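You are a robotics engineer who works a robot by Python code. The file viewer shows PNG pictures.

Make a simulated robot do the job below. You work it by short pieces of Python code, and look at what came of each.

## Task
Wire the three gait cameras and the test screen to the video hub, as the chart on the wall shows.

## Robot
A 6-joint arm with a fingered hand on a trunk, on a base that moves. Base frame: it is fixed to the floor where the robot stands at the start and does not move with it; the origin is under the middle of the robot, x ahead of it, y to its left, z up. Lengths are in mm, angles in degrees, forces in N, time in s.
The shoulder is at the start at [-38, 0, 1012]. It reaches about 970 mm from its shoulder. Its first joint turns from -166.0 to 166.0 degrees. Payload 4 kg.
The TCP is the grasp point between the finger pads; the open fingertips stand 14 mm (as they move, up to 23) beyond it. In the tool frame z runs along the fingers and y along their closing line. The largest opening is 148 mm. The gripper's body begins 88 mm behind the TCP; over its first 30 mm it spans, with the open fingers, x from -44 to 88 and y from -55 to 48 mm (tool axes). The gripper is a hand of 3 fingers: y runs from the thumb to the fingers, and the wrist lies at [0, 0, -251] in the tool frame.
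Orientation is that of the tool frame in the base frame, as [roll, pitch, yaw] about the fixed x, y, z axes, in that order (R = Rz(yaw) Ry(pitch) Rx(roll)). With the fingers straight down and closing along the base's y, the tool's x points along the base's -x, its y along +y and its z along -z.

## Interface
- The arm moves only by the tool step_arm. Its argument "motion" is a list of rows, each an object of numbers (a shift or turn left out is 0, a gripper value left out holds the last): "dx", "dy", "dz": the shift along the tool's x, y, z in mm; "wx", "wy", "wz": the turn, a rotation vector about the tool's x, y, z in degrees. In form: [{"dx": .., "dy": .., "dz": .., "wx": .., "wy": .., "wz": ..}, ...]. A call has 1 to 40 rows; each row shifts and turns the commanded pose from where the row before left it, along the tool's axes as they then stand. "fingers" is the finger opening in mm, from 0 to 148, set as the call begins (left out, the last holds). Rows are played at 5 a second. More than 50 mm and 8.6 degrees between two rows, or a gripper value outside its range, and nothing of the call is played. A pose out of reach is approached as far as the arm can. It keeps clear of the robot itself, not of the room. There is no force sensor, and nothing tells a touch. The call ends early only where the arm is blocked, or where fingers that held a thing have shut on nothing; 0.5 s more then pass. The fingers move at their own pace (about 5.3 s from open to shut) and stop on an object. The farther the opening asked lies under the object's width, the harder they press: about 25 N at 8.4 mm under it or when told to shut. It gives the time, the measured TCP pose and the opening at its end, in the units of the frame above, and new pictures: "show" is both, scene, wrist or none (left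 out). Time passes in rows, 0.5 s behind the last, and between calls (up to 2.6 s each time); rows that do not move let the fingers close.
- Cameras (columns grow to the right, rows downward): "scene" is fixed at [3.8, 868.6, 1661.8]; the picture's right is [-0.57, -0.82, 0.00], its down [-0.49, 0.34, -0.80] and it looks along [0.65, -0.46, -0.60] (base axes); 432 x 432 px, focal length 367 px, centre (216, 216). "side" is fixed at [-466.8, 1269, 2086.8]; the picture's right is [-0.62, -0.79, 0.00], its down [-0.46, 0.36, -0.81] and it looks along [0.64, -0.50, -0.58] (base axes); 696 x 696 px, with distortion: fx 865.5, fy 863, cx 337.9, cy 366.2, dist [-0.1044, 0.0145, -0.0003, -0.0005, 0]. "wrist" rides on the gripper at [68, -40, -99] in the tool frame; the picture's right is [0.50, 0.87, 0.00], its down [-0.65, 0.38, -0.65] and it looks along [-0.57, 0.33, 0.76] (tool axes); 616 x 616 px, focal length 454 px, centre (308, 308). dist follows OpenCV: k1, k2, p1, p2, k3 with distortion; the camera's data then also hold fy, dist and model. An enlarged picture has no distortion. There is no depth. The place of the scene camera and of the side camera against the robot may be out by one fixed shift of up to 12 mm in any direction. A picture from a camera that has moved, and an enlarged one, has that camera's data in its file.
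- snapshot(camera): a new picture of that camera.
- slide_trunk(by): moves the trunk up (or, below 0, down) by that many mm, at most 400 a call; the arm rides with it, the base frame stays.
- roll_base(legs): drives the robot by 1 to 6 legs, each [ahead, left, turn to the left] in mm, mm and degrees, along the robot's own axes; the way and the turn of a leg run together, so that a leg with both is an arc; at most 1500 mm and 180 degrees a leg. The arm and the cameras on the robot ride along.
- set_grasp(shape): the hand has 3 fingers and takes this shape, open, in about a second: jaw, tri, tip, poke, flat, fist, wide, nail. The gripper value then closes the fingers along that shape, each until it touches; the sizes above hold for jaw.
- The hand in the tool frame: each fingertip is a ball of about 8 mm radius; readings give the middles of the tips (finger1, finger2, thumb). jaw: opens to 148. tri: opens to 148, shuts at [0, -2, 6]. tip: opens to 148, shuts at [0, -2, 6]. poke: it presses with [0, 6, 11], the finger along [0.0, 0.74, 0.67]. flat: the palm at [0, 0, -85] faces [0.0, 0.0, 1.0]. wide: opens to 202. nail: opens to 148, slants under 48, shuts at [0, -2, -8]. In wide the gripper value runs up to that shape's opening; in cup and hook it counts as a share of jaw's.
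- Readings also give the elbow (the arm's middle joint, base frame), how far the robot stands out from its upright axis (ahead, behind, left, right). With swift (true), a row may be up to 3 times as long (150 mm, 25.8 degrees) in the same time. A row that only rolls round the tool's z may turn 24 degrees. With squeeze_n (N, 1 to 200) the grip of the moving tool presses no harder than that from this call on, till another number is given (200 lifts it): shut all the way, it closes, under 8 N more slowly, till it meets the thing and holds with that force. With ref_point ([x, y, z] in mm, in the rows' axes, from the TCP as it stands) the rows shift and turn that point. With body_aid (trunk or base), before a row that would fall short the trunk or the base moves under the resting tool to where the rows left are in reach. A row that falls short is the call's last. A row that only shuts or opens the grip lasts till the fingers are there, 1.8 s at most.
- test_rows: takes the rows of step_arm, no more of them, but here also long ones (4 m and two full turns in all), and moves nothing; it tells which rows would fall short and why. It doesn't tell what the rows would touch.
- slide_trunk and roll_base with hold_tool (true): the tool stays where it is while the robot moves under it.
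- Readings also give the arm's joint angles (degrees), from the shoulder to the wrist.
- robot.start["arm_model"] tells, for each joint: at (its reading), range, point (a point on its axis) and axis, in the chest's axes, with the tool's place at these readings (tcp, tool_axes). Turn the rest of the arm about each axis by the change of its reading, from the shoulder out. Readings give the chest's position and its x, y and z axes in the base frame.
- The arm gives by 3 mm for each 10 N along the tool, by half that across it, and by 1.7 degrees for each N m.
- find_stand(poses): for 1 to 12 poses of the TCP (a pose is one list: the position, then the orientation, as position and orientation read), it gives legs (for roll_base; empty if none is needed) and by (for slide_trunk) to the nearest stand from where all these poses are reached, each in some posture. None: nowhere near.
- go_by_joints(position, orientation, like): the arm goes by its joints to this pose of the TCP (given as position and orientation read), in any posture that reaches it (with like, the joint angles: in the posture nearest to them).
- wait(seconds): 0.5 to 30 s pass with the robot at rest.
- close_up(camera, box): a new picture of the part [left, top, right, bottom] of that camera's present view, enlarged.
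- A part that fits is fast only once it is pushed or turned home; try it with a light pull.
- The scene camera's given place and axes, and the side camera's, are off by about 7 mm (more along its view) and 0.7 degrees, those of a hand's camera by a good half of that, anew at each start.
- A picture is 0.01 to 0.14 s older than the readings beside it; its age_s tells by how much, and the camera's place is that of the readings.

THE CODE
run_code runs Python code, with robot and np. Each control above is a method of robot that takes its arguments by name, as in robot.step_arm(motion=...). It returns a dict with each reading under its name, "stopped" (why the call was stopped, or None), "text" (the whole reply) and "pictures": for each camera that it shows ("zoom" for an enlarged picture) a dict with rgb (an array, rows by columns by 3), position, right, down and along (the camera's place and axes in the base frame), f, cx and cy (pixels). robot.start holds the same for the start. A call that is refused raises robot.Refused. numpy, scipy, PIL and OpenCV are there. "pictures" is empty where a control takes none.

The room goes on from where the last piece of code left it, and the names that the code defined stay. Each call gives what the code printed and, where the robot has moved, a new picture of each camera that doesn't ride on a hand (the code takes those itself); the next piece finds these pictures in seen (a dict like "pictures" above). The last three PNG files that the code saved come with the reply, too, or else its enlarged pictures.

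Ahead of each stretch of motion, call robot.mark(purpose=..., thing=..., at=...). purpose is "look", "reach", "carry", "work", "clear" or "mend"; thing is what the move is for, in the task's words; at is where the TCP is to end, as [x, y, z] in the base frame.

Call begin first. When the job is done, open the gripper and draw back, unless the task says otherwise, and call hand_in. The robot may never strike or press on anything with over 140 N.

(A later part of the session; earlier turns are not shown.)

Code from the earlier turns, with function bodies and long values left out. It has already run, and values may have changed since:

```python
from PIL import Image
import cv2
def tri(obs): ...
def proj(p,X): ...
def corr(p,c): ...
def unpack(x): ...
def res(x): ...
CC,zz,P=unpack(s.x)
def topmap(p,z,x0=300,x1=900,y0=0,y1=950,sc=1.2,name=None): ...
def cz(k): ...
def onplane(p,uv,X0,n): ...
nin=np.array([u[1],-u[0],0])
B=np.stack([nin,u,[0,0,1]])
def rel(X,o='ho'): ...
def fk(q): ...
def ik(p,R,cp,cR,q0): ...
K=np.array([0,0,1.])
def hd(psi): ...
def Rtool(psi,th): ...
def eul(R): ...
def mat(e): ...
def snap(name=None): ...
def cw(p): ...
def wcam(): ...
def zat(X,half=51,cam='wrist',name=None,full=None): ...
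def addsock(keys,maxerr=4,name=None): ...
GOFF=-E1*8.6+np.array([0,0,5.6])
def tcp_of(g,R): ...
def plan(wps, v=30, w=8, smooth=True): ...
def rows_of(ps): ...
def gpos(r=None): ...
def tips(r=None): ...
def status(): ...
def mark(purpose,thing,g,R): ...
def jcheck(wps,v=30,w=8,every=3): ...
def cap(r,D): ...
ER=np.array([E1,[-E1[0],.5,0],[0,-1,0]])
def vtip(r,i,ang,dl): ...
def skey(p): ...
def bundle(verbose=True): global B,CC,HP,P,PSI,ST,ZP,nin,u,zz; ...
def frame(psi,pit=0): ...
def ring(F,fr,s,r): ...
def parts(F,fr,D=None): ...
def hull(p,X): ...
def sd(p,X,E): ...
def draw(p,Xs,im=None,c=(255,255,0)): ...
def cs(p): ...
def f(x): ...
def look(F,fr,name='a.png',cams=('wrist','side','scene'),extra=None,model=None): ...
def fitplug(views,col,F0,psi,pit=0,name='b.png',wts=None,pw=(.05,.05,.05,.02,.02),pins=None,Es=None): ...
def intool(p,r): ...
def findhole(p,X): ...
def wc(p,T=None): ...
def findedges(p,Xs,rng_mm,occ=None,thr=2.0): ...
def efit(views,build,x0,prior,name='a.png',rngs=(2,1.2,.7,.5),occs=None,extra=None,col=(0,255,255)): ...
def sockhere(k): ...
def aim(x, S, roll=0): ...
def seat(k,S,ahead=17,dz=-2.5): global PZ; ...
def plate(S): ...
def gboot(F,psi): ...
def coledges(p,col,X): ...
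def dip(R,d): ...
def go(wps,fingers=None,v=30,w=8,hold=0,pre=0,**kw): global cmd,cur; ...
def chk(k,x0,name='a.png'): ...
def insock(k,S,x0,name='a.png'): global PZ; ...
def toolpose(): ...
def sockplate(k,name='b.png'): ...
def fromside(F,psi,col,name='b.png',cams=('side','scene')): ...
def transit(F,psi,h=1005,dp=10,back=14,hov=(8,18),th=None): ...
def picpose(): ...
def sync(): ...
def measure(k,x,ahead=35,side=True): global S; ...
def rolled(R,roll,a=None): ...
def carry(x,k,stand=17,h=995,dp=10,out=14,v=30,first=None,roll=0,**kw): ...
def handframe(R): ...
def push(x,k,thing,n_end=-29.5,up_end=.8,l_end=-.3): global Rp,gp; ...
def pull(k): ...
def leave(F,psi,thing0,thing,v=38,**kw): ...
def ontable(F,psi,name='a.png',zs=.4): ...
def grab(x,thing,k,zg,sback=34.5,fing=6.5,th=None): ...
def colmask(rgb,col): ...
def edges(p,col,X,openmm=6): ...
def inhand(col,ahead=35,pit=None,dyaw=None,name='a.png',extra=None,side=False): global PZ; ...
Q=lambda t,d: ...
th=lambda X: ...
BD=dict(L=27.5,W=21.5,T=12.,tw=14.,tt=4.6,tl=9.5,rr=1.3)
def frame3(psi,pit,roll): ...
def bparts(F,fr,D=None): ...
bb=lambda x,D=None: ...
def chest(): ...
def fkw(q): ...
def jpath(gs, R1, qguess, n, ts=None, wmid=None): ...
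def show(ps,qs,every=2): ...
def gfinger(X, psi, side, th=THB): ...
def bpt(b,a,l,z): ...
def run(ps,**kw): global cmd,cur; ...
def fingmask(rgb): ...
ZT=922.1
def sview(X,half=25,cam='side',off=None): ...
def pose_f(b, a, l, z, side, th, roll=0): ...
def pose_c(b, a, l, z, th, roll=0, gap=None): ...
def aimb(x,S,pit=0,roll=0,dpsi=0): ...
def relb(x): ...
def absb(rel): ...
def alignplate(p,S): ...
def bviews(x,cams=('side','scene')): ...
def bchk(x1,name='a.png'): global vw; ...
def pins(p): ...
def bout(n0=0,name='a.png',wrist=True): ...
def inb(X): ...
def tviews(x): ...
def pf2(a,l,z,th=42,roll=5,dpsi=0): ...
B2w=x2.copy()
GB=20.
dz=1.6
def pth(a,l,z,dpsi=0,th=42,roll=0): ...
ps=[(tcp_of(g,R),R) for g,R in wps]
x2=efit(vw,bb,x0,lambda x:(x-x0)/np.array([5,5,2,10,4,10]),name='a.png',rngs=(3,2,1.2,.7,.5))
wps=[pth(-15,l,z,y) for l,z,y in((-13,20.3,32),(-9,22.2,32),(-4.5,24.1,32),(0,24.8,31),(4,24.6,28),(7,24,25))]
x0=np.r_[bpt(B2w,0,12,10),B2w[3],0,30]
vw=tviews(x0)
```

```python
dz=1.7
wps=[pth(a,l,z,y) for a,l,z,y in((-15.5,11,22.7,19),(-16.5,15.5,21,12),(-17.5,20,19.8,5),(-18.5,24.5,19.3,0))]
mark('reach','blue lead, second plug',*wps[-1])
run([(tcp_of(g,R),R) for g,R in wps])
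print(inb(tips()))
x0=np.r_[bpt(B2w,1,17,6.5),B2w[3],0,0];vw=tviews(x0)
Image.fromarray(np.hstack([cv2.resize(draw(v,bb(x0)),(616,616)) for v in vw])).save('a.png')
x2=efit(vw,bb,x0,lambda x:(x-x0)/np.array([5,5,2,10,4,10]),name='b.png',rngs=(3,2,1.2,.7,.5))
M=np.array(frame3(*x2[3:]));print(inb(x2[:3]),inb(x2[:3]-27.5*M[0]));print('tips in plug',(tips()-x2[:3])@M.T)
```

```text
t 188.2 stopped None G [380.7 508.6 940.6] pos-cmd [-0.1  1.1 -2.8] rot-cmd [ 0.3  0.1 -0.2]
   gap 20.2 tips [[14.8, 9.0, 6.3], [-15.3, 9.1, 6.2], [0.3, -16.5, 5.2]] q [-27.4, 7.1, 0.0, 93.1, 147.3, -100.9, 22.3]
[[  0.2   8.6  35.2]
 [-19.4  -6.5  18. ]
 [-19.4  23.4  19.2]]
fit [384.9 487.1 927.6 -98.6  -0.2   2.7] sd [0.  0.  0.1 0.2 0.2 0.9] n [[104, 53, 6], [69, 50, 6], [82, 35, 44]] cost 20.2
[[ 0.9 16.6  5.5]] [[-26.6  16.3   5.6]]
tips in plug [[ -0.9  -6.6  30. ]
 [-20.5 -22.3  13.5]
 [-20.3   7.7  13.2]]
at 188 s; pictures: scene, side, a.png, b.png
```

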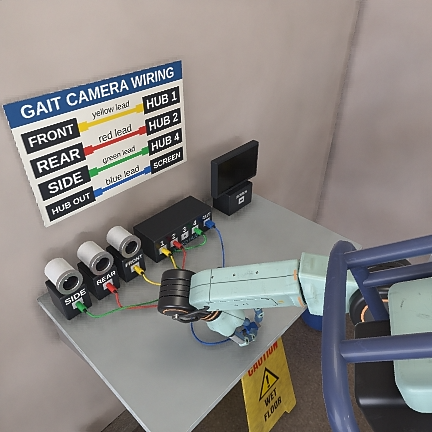

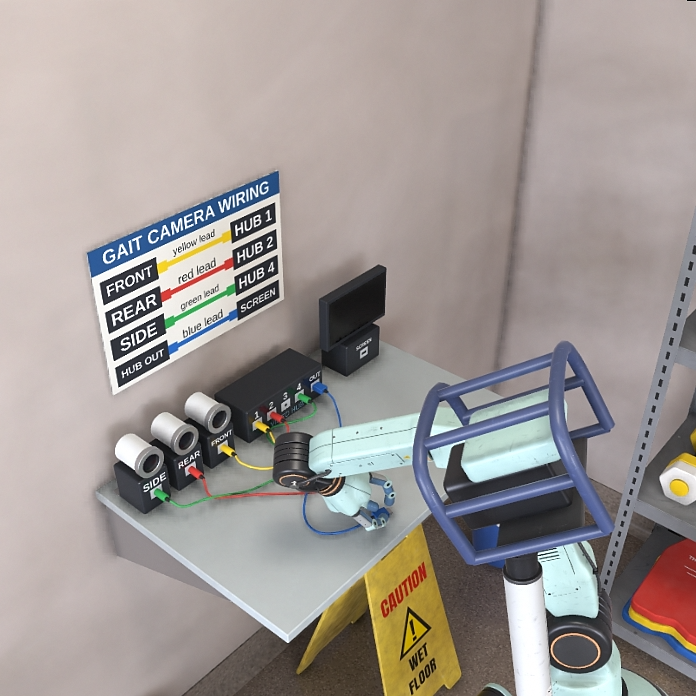

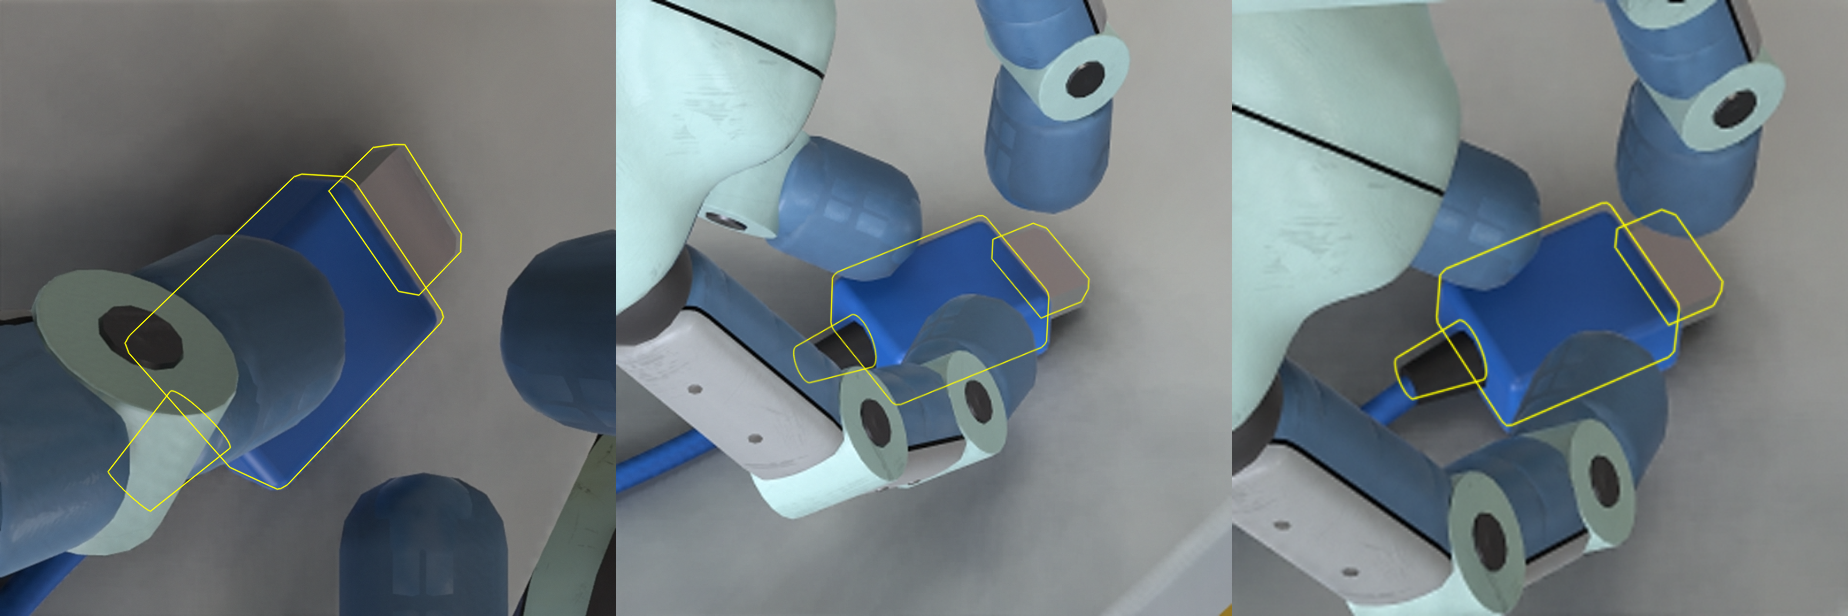

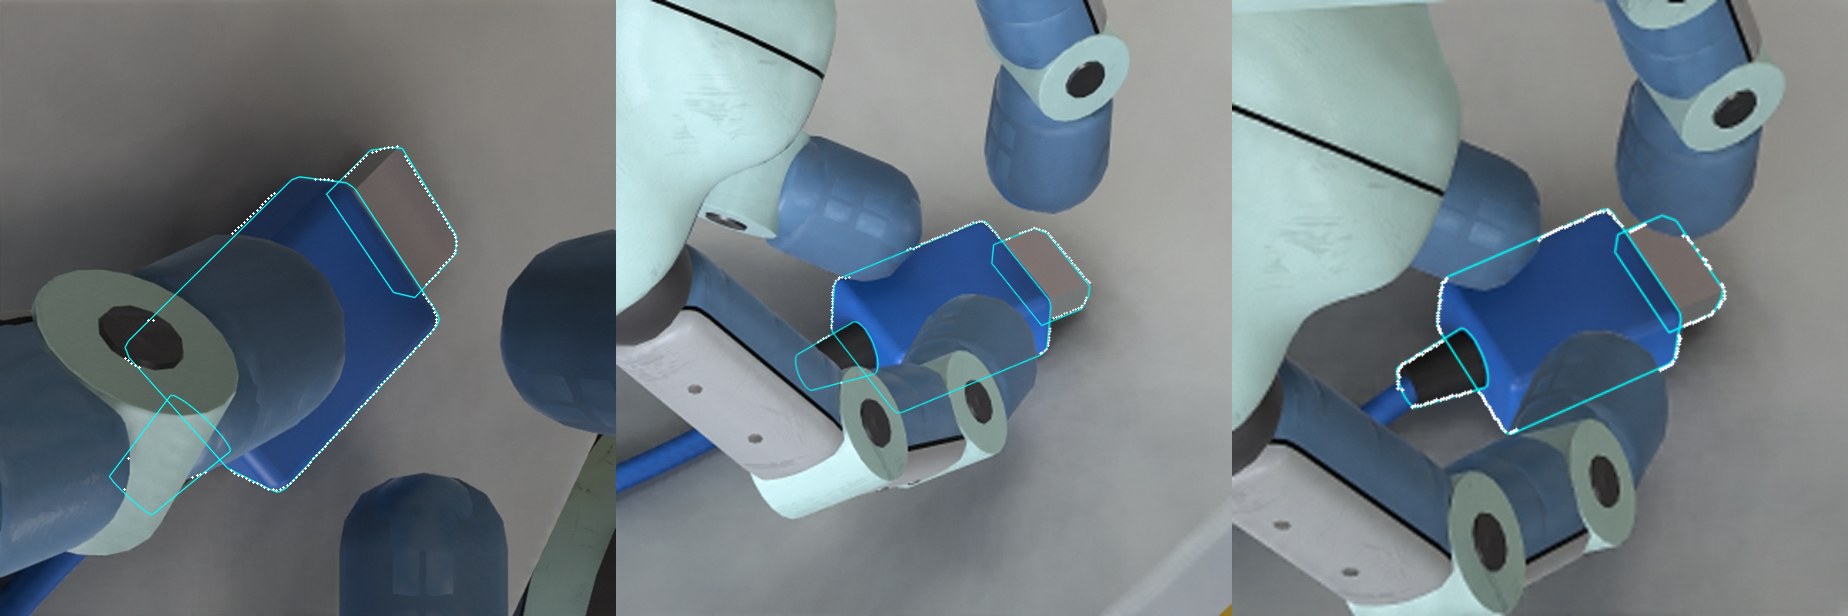

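```python
dz=2.1
wps=[pth(-19.5,28.5,18.3,0,43.5),pth(-20,31,15.5,0.5,45)]
mark('reach','blue lead, second plug',*wps[-1])
run([(tcp_of(g,R),R) for g,R in wps])
print(inb(tips()))
x0=x2.copy();vw=tviews(x0)
x2=efit(vw,bb,x0,lambda x:(x-x0)/np.array([5,5,2,10,4,10]),name='b.png',rngs=(3,2,1.2,.7,.5))
M=np.array(frame3(*x2[3:]));print(inb(x2[:3]),inb(x2[:3]-27.5*M[0]));print('tips in plug',(tips()-x2[:3])@M.T)
```

```text
t 189.2 stopped None G [388.9 509.  940.8] pos-cmd [1.4 1.3 0.8] rot-cmd [ 0.1 -0.1 -0.4]
   gap 19.1 tips [[14.8, 9.0, 6.3], [-15.3, 9.1, 6.2], [0.1, -15.2, 4.9]] q [-27.8, 9.4, 0.0, 91.6, 145.2, -102.6, 22.4]
[[ -2.5  16.6  36.5]
 [-21.    1.4  18.2]
 [-21.1  30.2  19.9]]
fit [386.1 486.6 930.  -98.    0.   -6.1] sd [0.1 0.1 0.1 0.1 0.2 0.8] n [[55, 19, 44], [92, 41, 43], [86, 49, 40]] cost 31.9
[[ 1.2 17.8  7.9]] [[-26.3  17.3   7.9]]
tips in plug [[ -3.8  -4.2  28.2]
 [-22.6 -17.    8.5]
 [-22.1  11.4  13.3]]
at 190 s; pictures: scene, side, b.png
```

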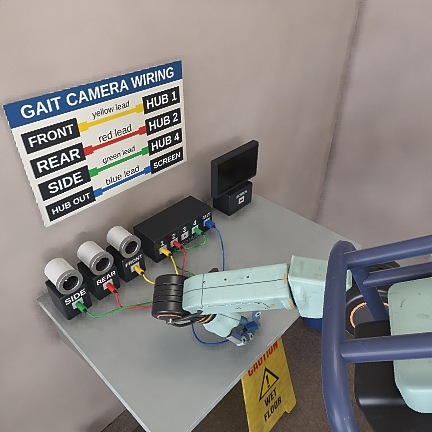

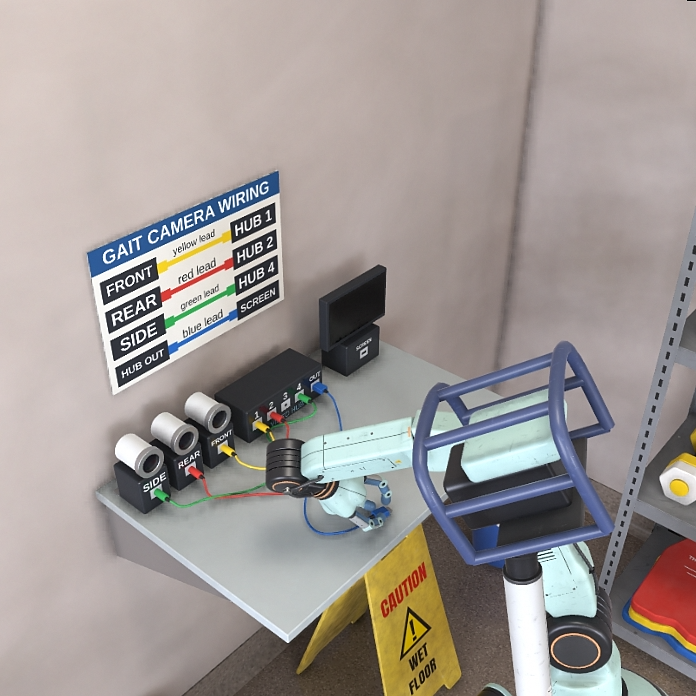

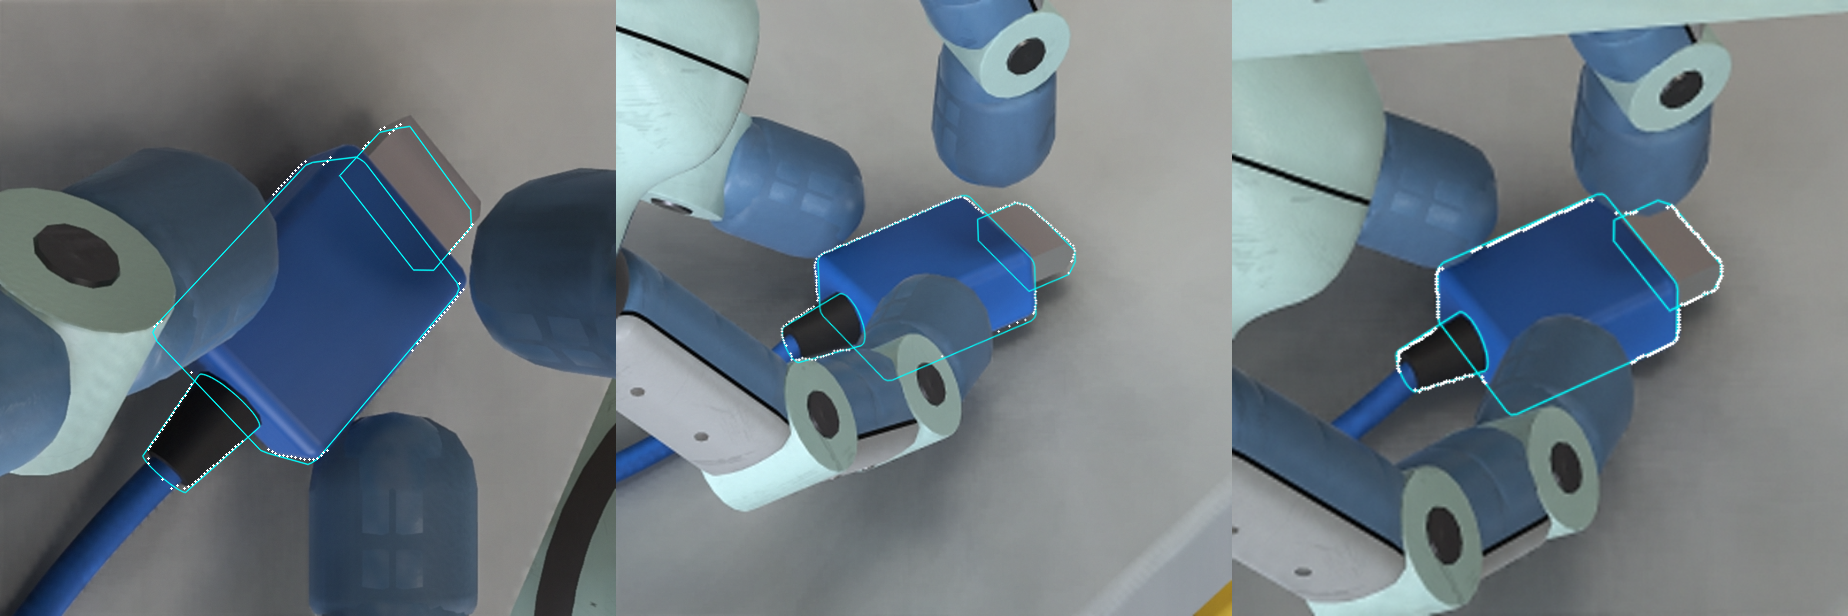

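```python
GB=23.5;Bq=B2w.copy()
def pc(a,l,z,th,roll=0,dpsi=0):
    R=rolled(Rtool(B2w[3]+dpsi,th),roll,hd(B2w[3]+dpsi));t=(ER[1]+ER[2])/2*(GB/2+7.6)+[0,0,5.8]
    return bpt(B2w,a,l,z+1.7)-R@t+R@GOFF,R
wps=[pc(-20.3,16.3,12.5,47,0,.5),pc(-20.3,16.5,9.2,49,.5,.5),pc(-20.3,16.5,7.0,51,1,.5)]
mark('reach','blue lead, second plug',*wps[-1])
run([(tcp_of(g,R),R) for g,R in wps],fingers=GB)
print(inb(tips()))
x0=np.r_[bpt(B2w,1,17.7,6.3),-98,-2,0];vw=tviews(x0)[:2]
x2=efit(vw,bb,x0,lambda x:(x-x0)/np.array([5,5,2,10,4,10]),name='b.png',rngs=(3,2,1.2,.7,.5))
M=np.array(frame3(*x2[3:]));print(inb(x2[:3]),inb(x2[:3]-27.5*M[0]));print('tips in plug',(tips()-x2[:3])@M.T)
```

```text
t 191.6 stopped None G [390.9 508.4 933.5] pos-cmd [2.7 0.9 1.7] rot-cmd [-0.  -0.5 -0.3]
   gap 23.6 tips [[17.2, 10.6, 6.0], [-15.8, 11.6, 6.3], [0.0, -17.1, 5.2]] q [-29.3, 12.6, 0.0, 91.4, 141.8, -105.4, 25.5]
[[ -2.7  18.   33.5]
 [-20.1   1.2  11. ]
 [-21.4  33.9  12.1]]
fit [385.3 489.  931.5 -97.   -0.6 -14.9] sd [0.1 0.1 0.1 0.2 0.3 0.6] n [[70, 17, 21], [94, 21, 29]] cost 16.8
[[-1.1 16.7  9.4]] [[-28.6  15.6   9.7]]
tips in plug [[ -1.8  -4.8  23.6]
 [-19.6 -14.6  -2.4]
 [-19.7  16.8   7. ]]
at 192 s; pictures: scene, side, b.png
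```

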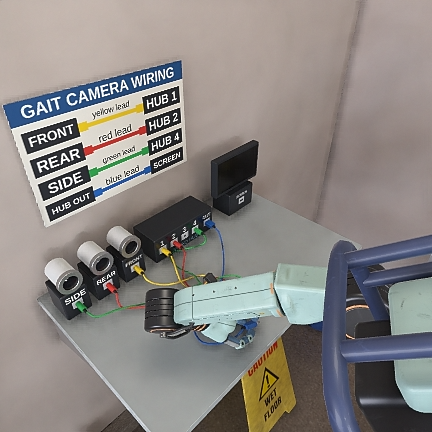

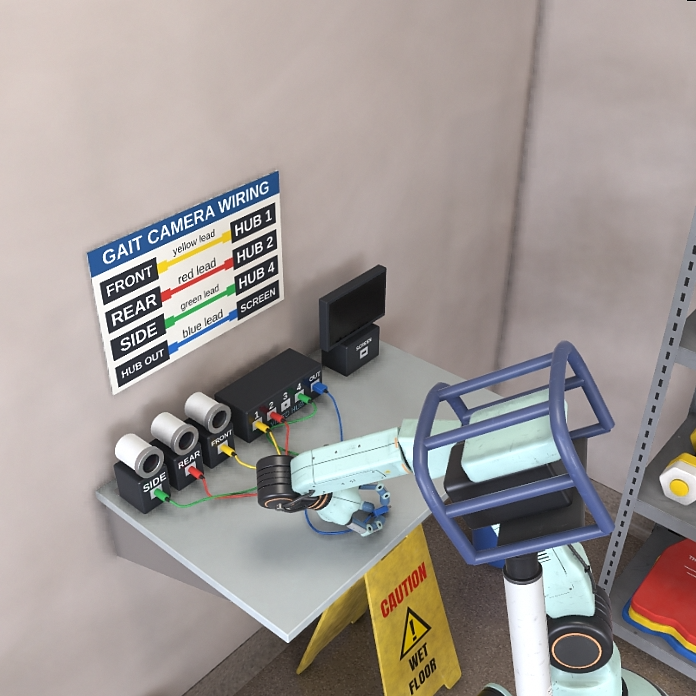

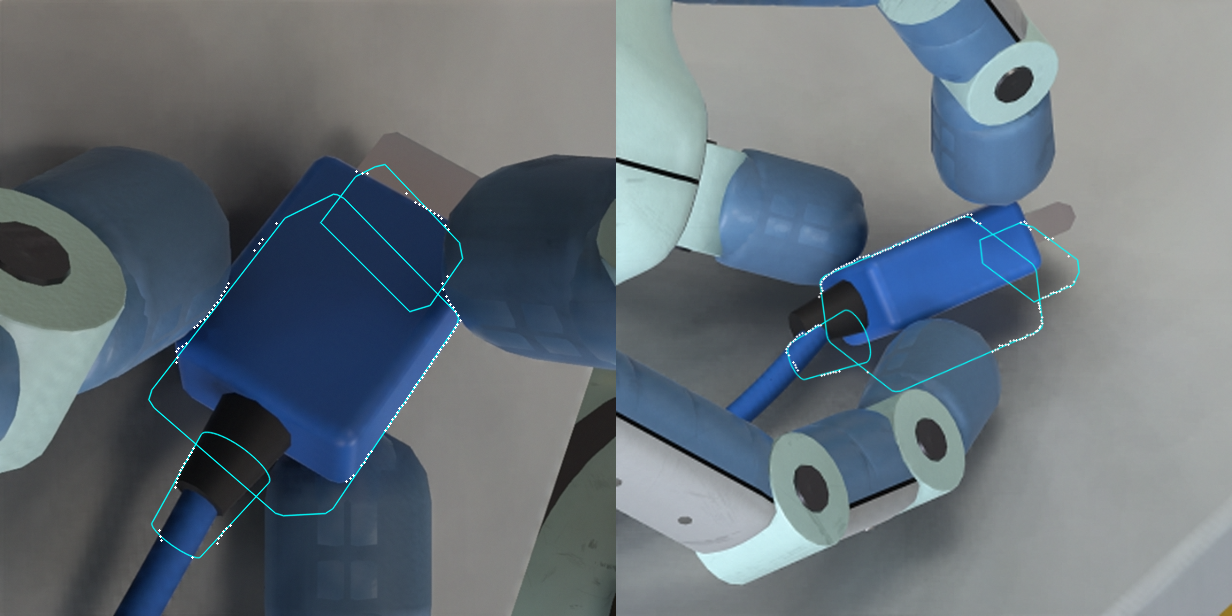

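```python
x0=np.r_[bpt(B2w,0,22,11.2),-95,-1,-42]
Image.fromarray(np.hstack([cv2.resize(draw(v,bb(x0)),(616,616)) for v in vw])).save('a.png')
x2=efit(vw,bb,x0,lambda x:(x-x0)/np.array([5,5,2,10,4,10]),name='b.png',rngs=(3,2,1.2,.7,.5))
M=np.array(frame3(*x2[3:]));print(inb(x2[:3]),inb(x2[:3]-27.5*M[0]));print('tips in plug',(tips()-x2[:3])@M.T)
print('corners',inb(np.array([x2[:3]+np.array([-21,j*10,k*6])@M for j in(1,-1) for k in(1,-1)])))
```

```text
fit [387.3 485.3 935.  -97.4  -0.3 -50.1] sd [0.1 0.1 0.1 0.2 0.2 0.3] n [[125, 32, 44], [142, 22, 34]] cost 24.5
[[ 2.3 19.3 12.9]] [[-25.2  18.4  13.1]]
tips in plug [[ -5.1 -16.5  12.3]
 [-22.9  -9.6 -14.6]
 [-23.2  10.6  11.2]]
corners [[-19.1  29.6   9.2]
 [-18.8  20.4   1.5]
 [-18.6  16.8  24.6]
 [-18.3   7.6  16.8]]
at 192 s; pictures: a.png, b.png
```

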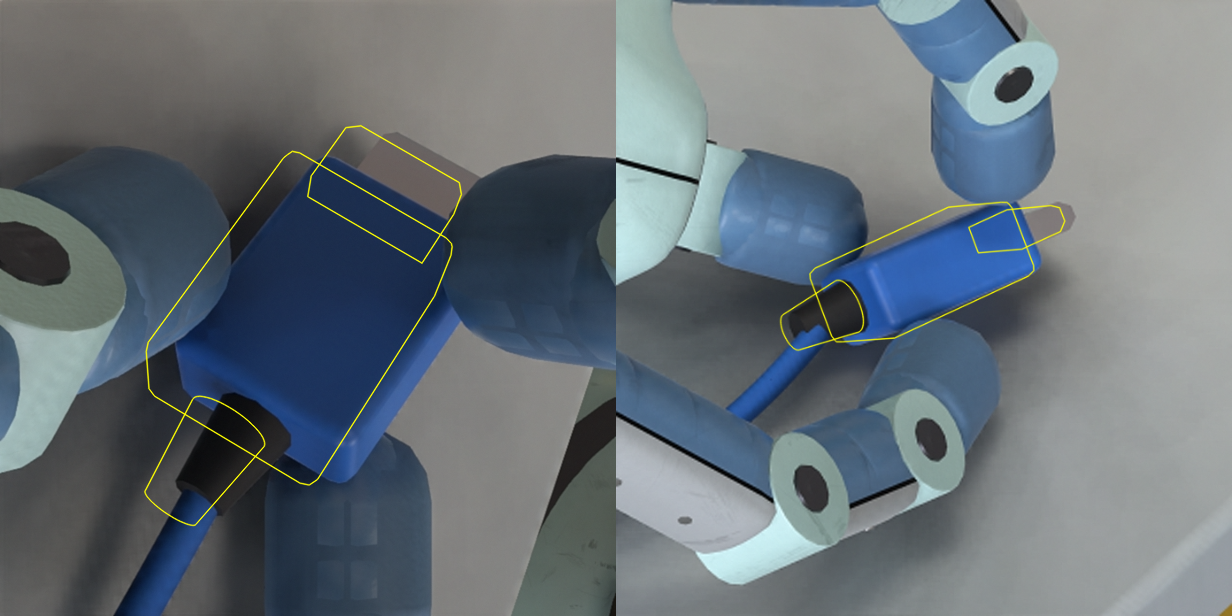

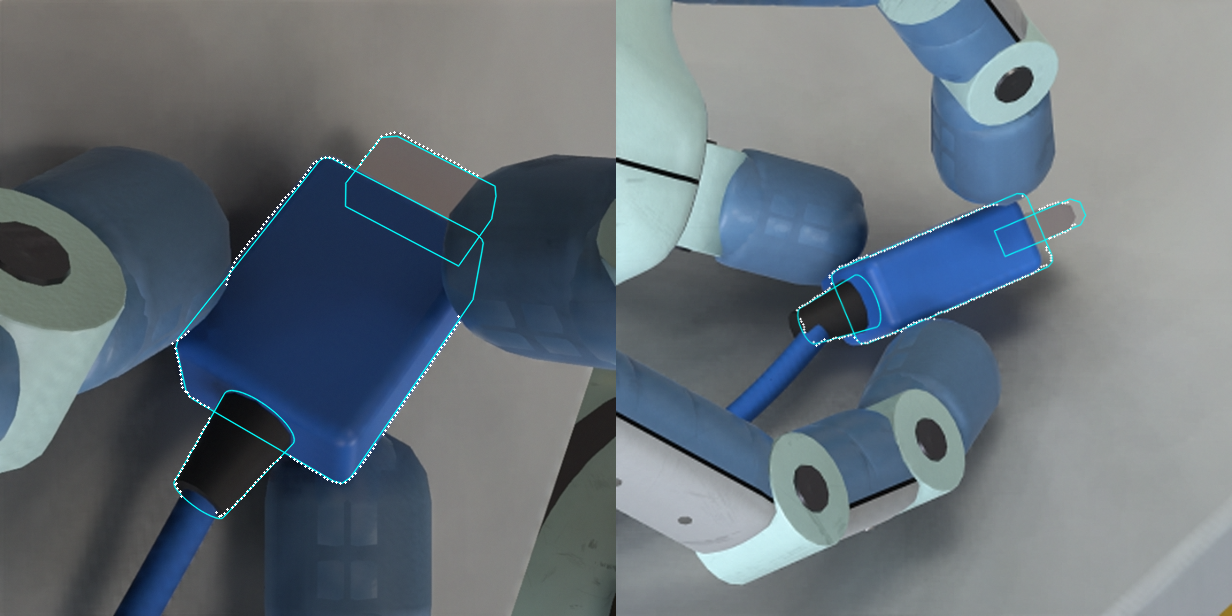

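```python
wps=[pc(-19.5,15.5,12.8,51,.5,1),pc(-19,12.3,15.8,51,0,1.5),pc(-19,10,15.8,51,0,1.5)]
mark('mend','blue lead, second plug',*wps[-1])
run([(tcp_of(g,R),R) for g,R in wps])
print(inb(tips()))
def bsearch(vw,ls,rs,a=1.,ps_=-97):
    ms=[]
    for v in vw:
        h=cv2.cvtColor(cv2.GaussianBlur(v['rgb'],(0,0),1.2),cv2.COLOR_RGB2HSV);m=(h[...,0]>100)&(h[...,0]<120)&(h[...,1]>162)&(h[...,2]>25)
        w=np.where(m,1.,np.where(fingmask(v['rgb'])>0,0,-1.));ms.append(cv2.resize(w,None,fx=.25,fy=.25,interpolation=cv2.INTER_AREA))
    def sc(x):
        X=bb(x)[0];s=0
        for v,w in zip(vw,ms):
            im=np.zeros(w.shape,np.uint8);cv2.fillConvexPoly(im,np.round(hull(v,X)[0]/4).astype(np.int32),1);s+=(w*im).sum()/max((w>.5).sum(),50)
        return s
    c=[np.r_[bpt(B2w,a,l,10*abs(np.sin(np.radians(r)))+6*np.cos(np.radians(r))+.5),ps_,0,r] for l in ls for r in rs]
    return max(c,key=sc)
def bmeas(lc,name='b.png'):
    global vw
    vw=tviews(np.r_[bpt(B2w,1,lc,7),-97,0,0])[:2]
    x0=bsearch(vw,np.arange(lc-10,lc+10.1,1.25),np.arange(-80,91,10));print('coarse',inb(x0[:3]),x0[5])
    x=efit(vw,bb,x0,lambda x:(x-x0)/np.array([5,5,2,10,4,10]),name=name,rngs=(3,2,1.2,.7,.5))
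    M=np.array(frame3(*x[3:]));print(inb(x[:3]),inb(x[:3]-27.5*M[0]));print('tips in plug',(tips()-x[:3])@M.T);return x
x2=bmeas(12)
```

```text
t 192.7 stopped None G [382.7 509.1 939.4] pos-cmd [ 1.1  1.8 -1.2] rot-cmd [ 0.1 -0.3 -0.1]
   gap 22.5 tips [[17.2, 10.6, 6.0], [-18.2, 9.6, 5.9], [-0.3, -19.8, 5.6]] q [-30.0, 11.3, 0.0, 92.7, 142.0, -105.7, 24.2]
[[ -2.   10.6  39.4]
 [-21.3  -6.6  15.2]
 [-21.8  27.8  16.2]]
coarse [[ 1.   7.  11.9]] -70.0
fit [377.3 488.7 937.6 -91.9   9.4 -70.8] sd [0.1 0.1 0.2 0.3 0.4 0.8] n [[61, 22, 21], [45, 16, 17]] cost 19.7
[[ 0.5  8.8 15.5]] [[-26.4   5.4  11. ]]
tips in plug [[  1.7 -21.9   9.9]
 [-23.4  -7.5 -10.6]
 [-19.4   3.5  21.8]]
at 193 s; pictures: scene, side, b.png
```

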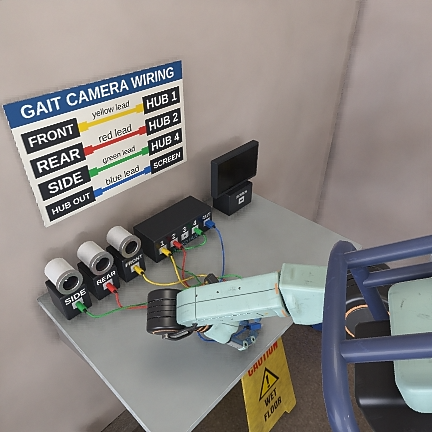

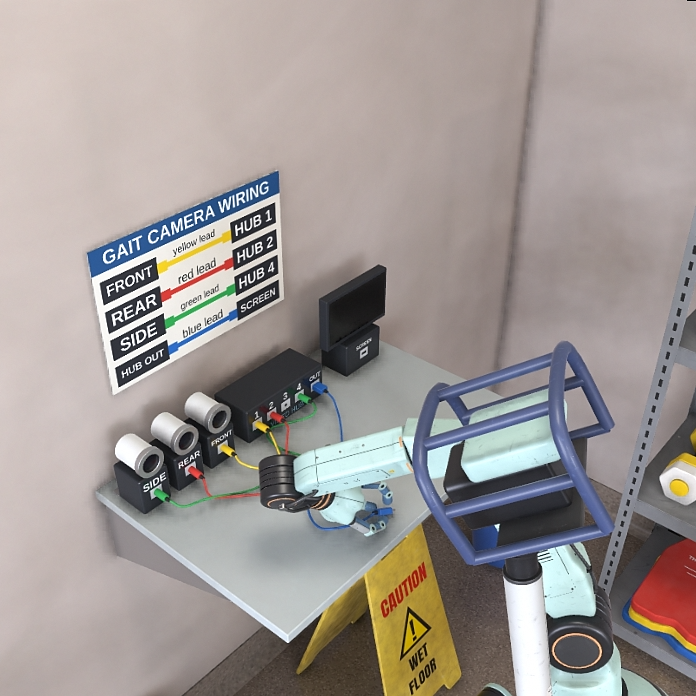

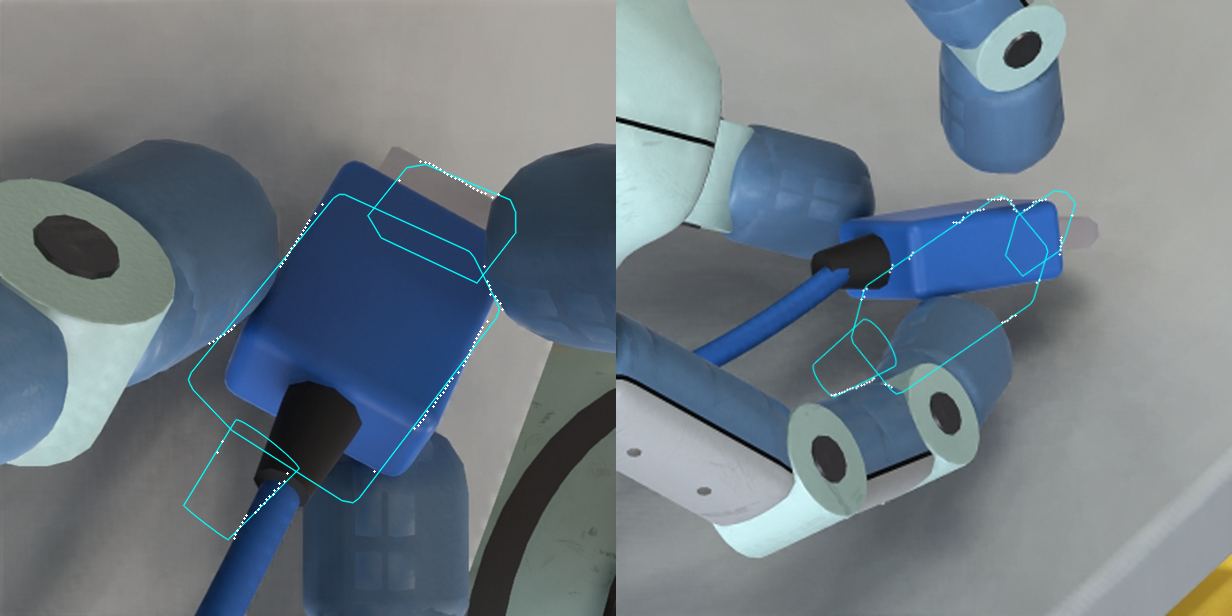

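```python
from scipy.optimize import minimize
def bcoarse(vw,x0,sd=(4,4,4,8,12,15),n=600):
    ms=[]
    for v in vw:
        h=cv2.cvtColor(cv2.GaussianBlur(v['rgb'],(0,0),1.2),cv2.COLOR_RGB2HSV);m=(h[...,0]>100)&(h[...,0]<120)&(h[...,1]>162)&(h[...,2]>25)
        w=np.where(m,1.,np.where(fingmask(v['rgb'])>0,-.05,-1.));ms.append(cv2.resize(w,None,fx=.25,fy=.25,interpolation=cv2.INTER_AREA))
    c=np.array([[-BD['L']/2+i*BD['L']/2,j*9.8,k*5.8] for i in(-1,1) for j in(-1,1) for k in(-1,1)])
    def sc(x):
        X=x[:3]+c@np.array(frame3(*x[3:]));s=0
        for v,w in zip(vw,ms):
            im=np.zeros(w.shape,np.uint8);cv2.fillConvexPoly(im,cv2.convexHull(np.round(proj(v,X)*2-4).astype(np.int32)),1,shift=3);s+=(w*im).sum()/max((w>.5).sum(),50)
        return s
    rg=np.random.default_rng(0);m=np.array(x0,float);C=np.diag(np.array(sd,float)**2)
    for it in range(12):
        xs=rg.multivariate_normal(m,C,n);s=np.array([sc(x) for x in xs]);e=xs[np.argsort(-s)[:n//10]];C=.7*(e-m).T@(e-m)/len(e)+.3*C*.5;m=e.mean(0)
    print('coarse',m,sc(m));return m
def bmeas(x0,name='b.png',new=True):
    global vw
    if new: vw=tviews(x0)[:2]
    x1=bcoarse(vw,x0)
    x=efit(vw,bb,x1,lambda x:(x-x1)/np.array([5,5,5,10,10,10]),name=name,rngs=(2,1.2,.7,.5))
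    M=np.array(frame3(*x[3:]));print('F',inb(x[:3]),'rear',inb(x[:3]-27.5*M[0]),'lowest %.1f'%(np.vstack(bb(x))[:,2].min()-ZT));print('tips in plug',(tips()-x[:3])@M.T);return x
x2=bmeas(np.r_[bpt(B2w,1,11,12),-100,-20,-45],new=False)
z=zat(np.array([410,540,925]),half=50,cam='side',name='c.png')
```

```text
coarse [ 376.4  488.2  937.6 -105.2  -16.6  -42.7] 0.6172500915974598
fit [378.5 486.9 937.3 -99.2 -16.3 -38.3] sd [0.1 0.1 0.1 0.2 0.2 0.3] n [[133, 32, 36], [165, 29, 25]] cost 24.0
F [[ 2.1 10.3 15.2]] rear [[-24.3  10.3  22.9]] lowest 5.6
tips in plug [[-10.7 -13.4  17.5]
 [-22.5  -9.1 -15.6]
 [-23.3  17.4   6.3]]
at 193 s; pictures: b.png, c.png
```

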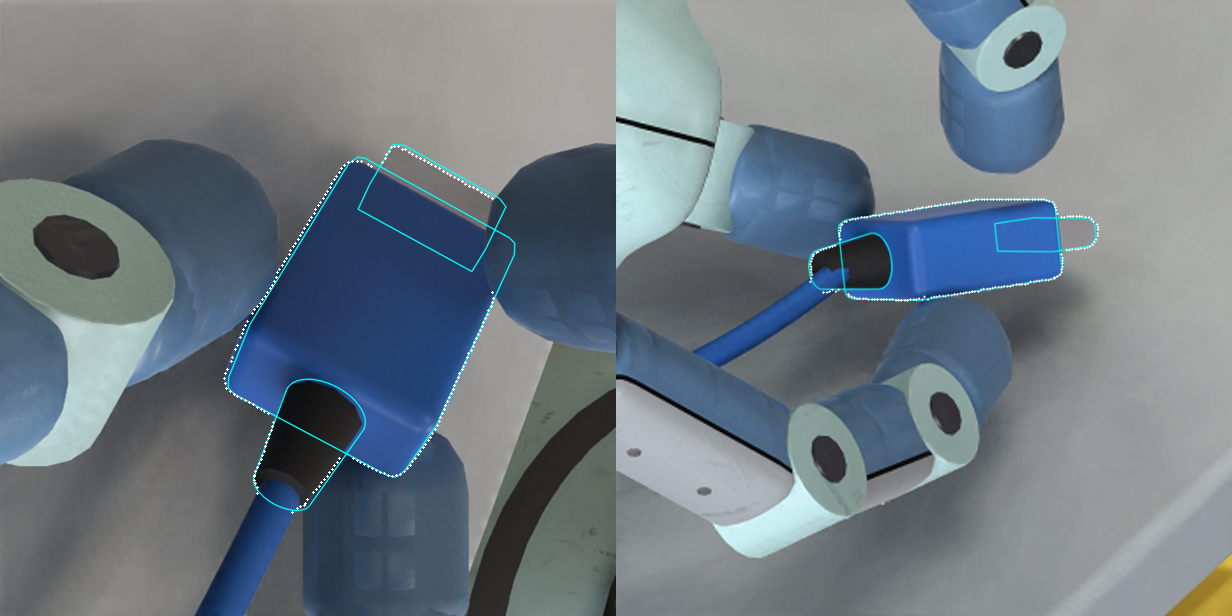

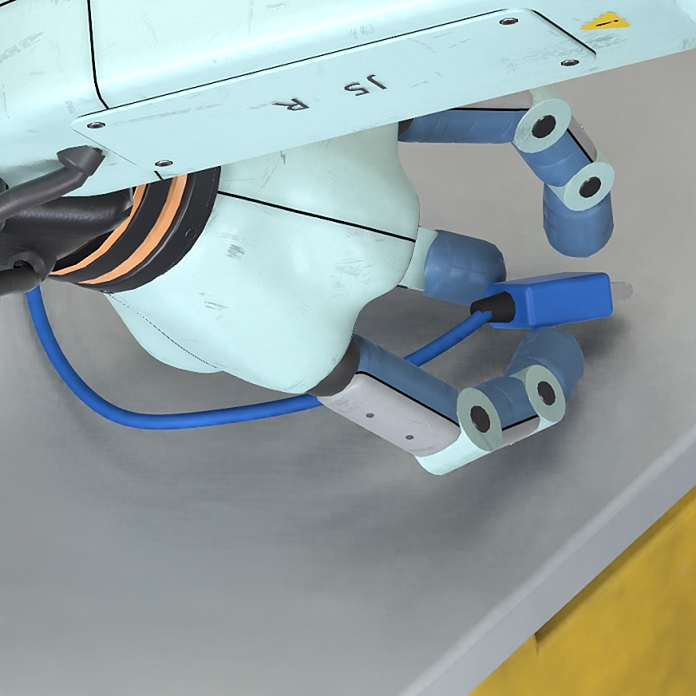

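```python
GB=36.
wps=[pc(-22,9.5,7.8,51,0,1.5),pc(-22,6.5,7.8,51,0,1.5),pc(-22,4.0,7.8,51,0,1.5)]
mark('mend','blue lead, second plug',*wps[-1])
run([(tcp_of(g,R),R) for g,R in wps],fingers=GB)
print(inb(tips()))
x2=bmeas(np.r_[bpt(B2w,1,5,7),-99,0,0])
```

```text
t 193.5 stopped None G [378.8 511.1 934.8] pos-cmd [ 2.9  1.8 -0.2] rot-cmd [ 0.1 -0.3 -0.1]
   gap 33.2 tips [[22.1, 12.6, 5.8], [-22.1, 13.5, 7.2], [0.3, -25.1, 6.0]] q [-30.5, 11.3, 0.0, 93.7, 142.4, -105.3, 25.3]
[[ -0.2   7.2  39. ]
 [-22.4 -16.    8.6]
 [-24.3  28.5   9.7]]
coarse [ 377.9  481.8  929.2 -101.2   -2.3  -10.3] 1.430077037774174
fit [378.1 481.8 929.4 -99.   -3.5   9.9] sd [0.1 0.1 0.1 0.1 0.2 0.7] n [[121, 45, 45], [157, 57, 40]] cost 23.3
F [[ 7.2 10.7  7.3]] rear [[-20.2  10.6   9. ]] lowest 0.1
tips in plug [[ -9.3   2.   31.3]
 [-29.7 -26.3   4.1]
 [-31.6  17.8  -2.6]]
at 194 s; pictures: scene, side, b.png
```

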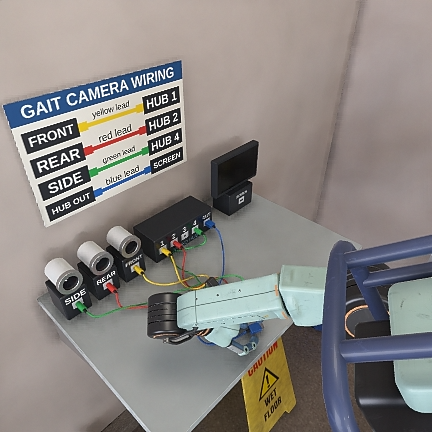

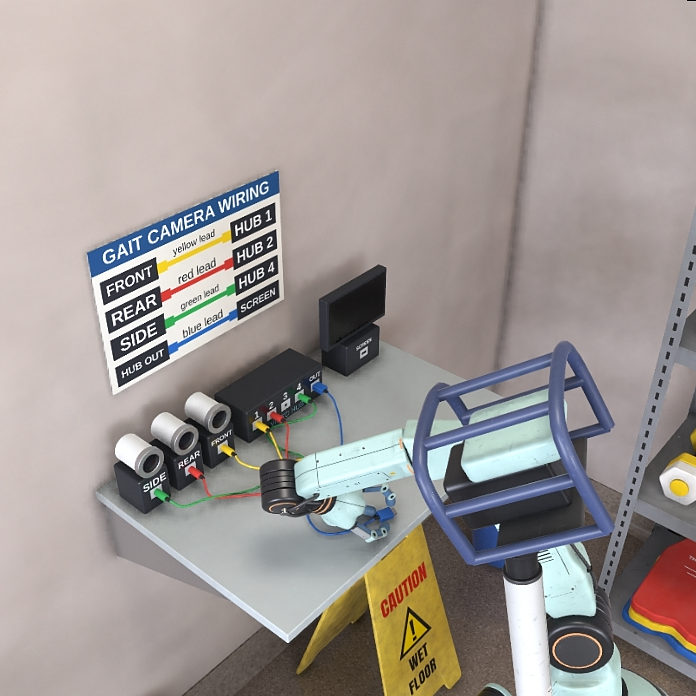

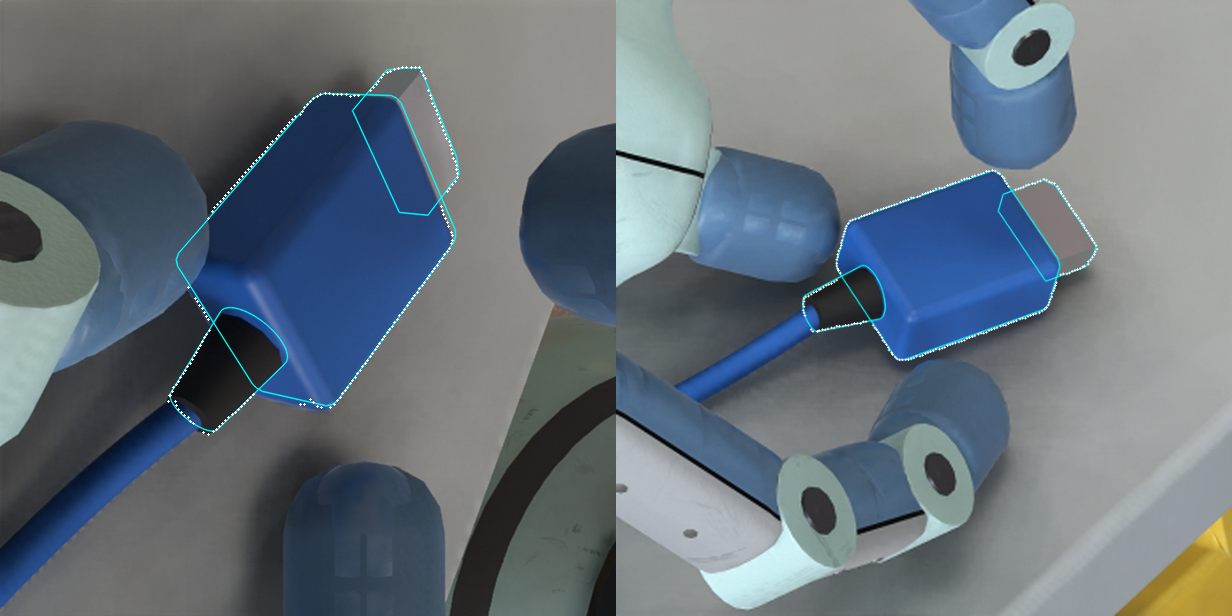

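```python
wps=[]
for GB,a,l,z,r in((31,-16,7.5,8,2),(26,-13,8.8,8,4.5),(22,-13,8.8,8,6)): wps.append(pc(a,l,z,51,r,0))
mark('reach','blue lead, second plug',*wps[-1])
ps=[(tcp_of(g,R),R) for g,R in wps]
run(ps+ps[-1:],fingers=10,squeeze_n=8)
print(inb(tips()))
x2=bmeas(x2)
```

```text
t 194.8 stopped None G [380.8 502.8 930.7] pos-cmd [ 1.4  1.  -1.8] rot-cmd [-0.  -0.2 -0.2]
   gap 20.0 tips [[6.7, 3.2, 1.2], [-13.9, 11.1, 5.5], [0.1, -16.8, 5.5]] q [-30.6, 10.1, 0.0, 96.1, 140.5, -103.2, 31.3]
[[ -7.3   8.9  23.7]
 [-12.7  -6.7   8.5]
 [-13.8  24.4  10.4]]
coarse [ 376.1  479.4  929.9 -100.2  -28.3    1.1] 1.2828339055307798
fit [378.2 477.5 926.9 -92.  -30.2  19.6] sd [0.1 0.1 0.2 0.4 0.3 1. ] n [[41, 15, 4], [45, 33, 8]] cost 13.9
F [[11.4 11.5  4.8]] rear [[-12.2   8.5  18.6]] lowest -2.7
tips in plug [[-25.9   2.1   6.6]
 [-24.5 -17.5  -4.4]
 [-23.   12.8 -11.8]]
at 195 s; pictures: scene, side, b.png
```

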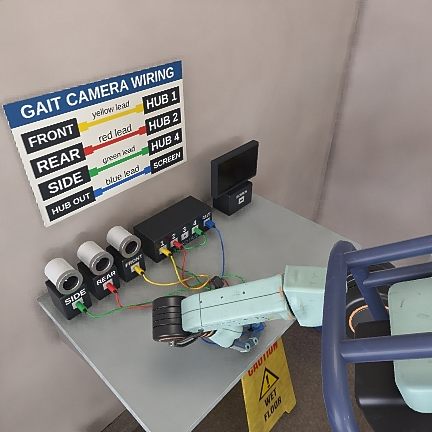

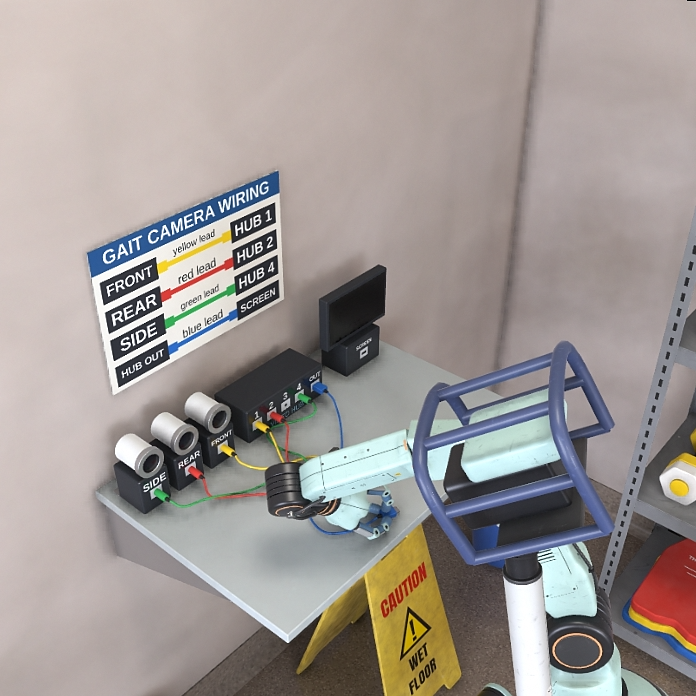

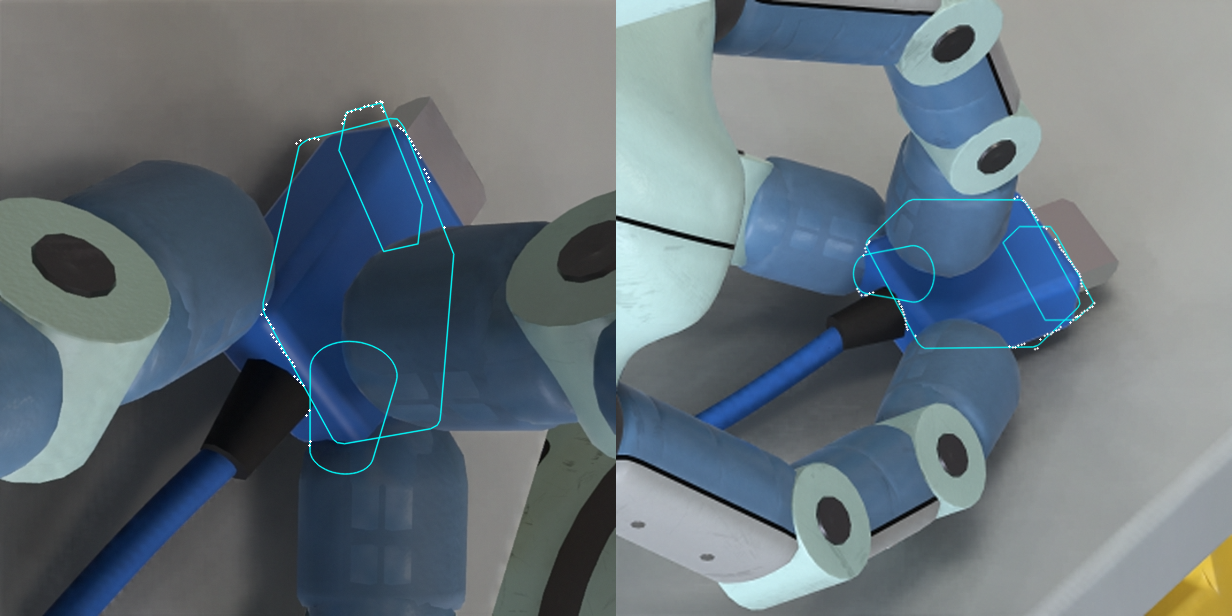

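```python
x0=np.r_[bpt(B2w,10.5,10.5,7.5),-99,-3,6]
x2=efit(vw,bb,x0,lambda x:(x-x0)/np.array([5,5,5,10,10,10]),name='b.png',rngs=(3,2,1.2,.7,.5))
M=np.array(frame3(*x2[3:]));print('F',inb(x2[:3]),'rear',inb(x2[:3]-27.5*M[0]));print('tips in plug',(tips()-x2[:3])@M.T)
S=P['scr']+np.array([0.5,1.5,0])@B
g1,R1=aimb(x2,S-22*nin)
print(g1,np.degrees(np.arccos(-R1[2,2])))
gs=[np.array([382,492,948.]),np.array([420,415,966.]),np.array([510,295,970.]),np.array([630,210,968.]),g1]
ps,qs=jpath(gs,R1,[30,15,90,65,39,-13],26,ts=[0,.09,.29,.55,.8,1])
show(ps,qs)
z=zat(P['scr']+30*K,half=70,cam='side',name='c.png')
```

```text
fit [376.8 476.2 931.  -98.2  -3.1   6.2] sd [0.1 0.1 0.1 0.2 0.2 1.2] n [[28, 24, 45], [70, 56, 39]] cost 14.4
F [[12.9 10.3  8.9]] rear [[-14.6   9.8  10.4]]
tips in plug [[-21.    0.4  13.7]
 [-25.9 -16.6  -0.1]
 [-26.4  14.5  -1.5]]
[734.6 206.4 962.6] 54.17311706111824
0 G [379.4 501.2 935.3] wrist [ 380.9  692.5 1106.6] cam z 1047 yaw -96 tilt 50 roll 7 [ -31.5    7.8   98.5  139.3 -101.    30.5]
2 G [381.8 492.8 947.4] wrist [ 329.3  663.4 1131.9] cam z 1067 yaw -83 tilt 46 roll 12 [-33.9  -1.6 107.6 133.8 -91.   27.4]
4 G [391.7 469.1 957.2] wrist [ 290.8  612.8 1144.5] cam z 1083 yaw -71 tilt 45 roll 18 [-32.4 -11.5 117.2 127.3 -79.2  23.8]
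6 G [410.4 432.2 964.3] wrist [ 276.7  558.8 1143.2] cam z 1092 yaw -63 tilt 47 roll 23 [-25.8 -18.4 124.  120.9 -67.5  20.2]
8 G [431.7 395.6 967.1] wrist [ 275.6  513.4 1133.3] cam z 1094 yaw -57 tilt 51 roll 26 [-16.9 -21.8 128.5 114.4 -55.7  16.7]
10 G [458.7 355.6 968.8] wrist [ 288.8  471.  1122.9] cam z 1092 yaw -53 tilt 55 roll 26 [ -6.1 -21.8 130.  107.9 -43.9  13.1]
12 G [490.  316.1 969.8] wrist [ 310.6  428.2 1115.3] cam z 1089 yaw -48 tilt 57 roll 23 [  4.8 -19.2 128.8 101.5 -32.1   9.5]
14 G [523.8 281.4 970. ] wrist [ 335.8  384.2 1111.2] cam z 1086 yaw -43 tilt 58 roll 20 [ 14.5 -15.2 125.7  95.  -20.4   5.9]
16 G [562.5 245.  969.5] wrist [ 367.1  334.3 1110.1] cam z 1082 yaw -36 tilt 59 roll 16 [ 23.3  -9.4 119.9  88.6  -8.6   2.3]
18 G [604.2 217.  968.6] wrist [ 401.5  284.1 1111.2] cam z 1078 yaw -27 tilt 58 roll 12 [ 30.   -2.6 112.1  82.1   3.2  -1.3]
20 G [646.1 209.  967.5] wrist [ 438.2  243.3 1114.1] cam z 1075 yaw -16 tilt 57 roll 9 [ 33.8   4.2 102.7  75.6  14.9  -4.9]
22 G [689.1 207.1 965.4] wrist [ 482.   205.4 1117.1] cam z 1070 yaw -3 tilt 56 roll 5 [36.1 12.1 90.8 69.2 26.7 -8.5]
24 G [726.8 206.4 963.1] wrist [ 525.4  175.4 1119.3] cam z 1064 yaw 8 tilt 54 roll 1 [ 37.2  20.1  77.8  63.7  36.7 -11.5]
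25 G [734.6 206.4 962.6] wrist [ 534.9  169.8 1119.7] cam z 1063 yaw 10 tilt 54 roll -0 [ 37.3  21.9  74.7  62.5  38.8 -12.2]
max step 26.925482945087353 7.979888643566886
every row is in reach
fingertips at the last pose, as now bent (base frame): [[741.0, 208.0, 977.0], [739.0, 190.0, 963.0], [733.0, 221.0, 961.0]]
at 195 s; pictures: scene, side, b.png, c.png
```

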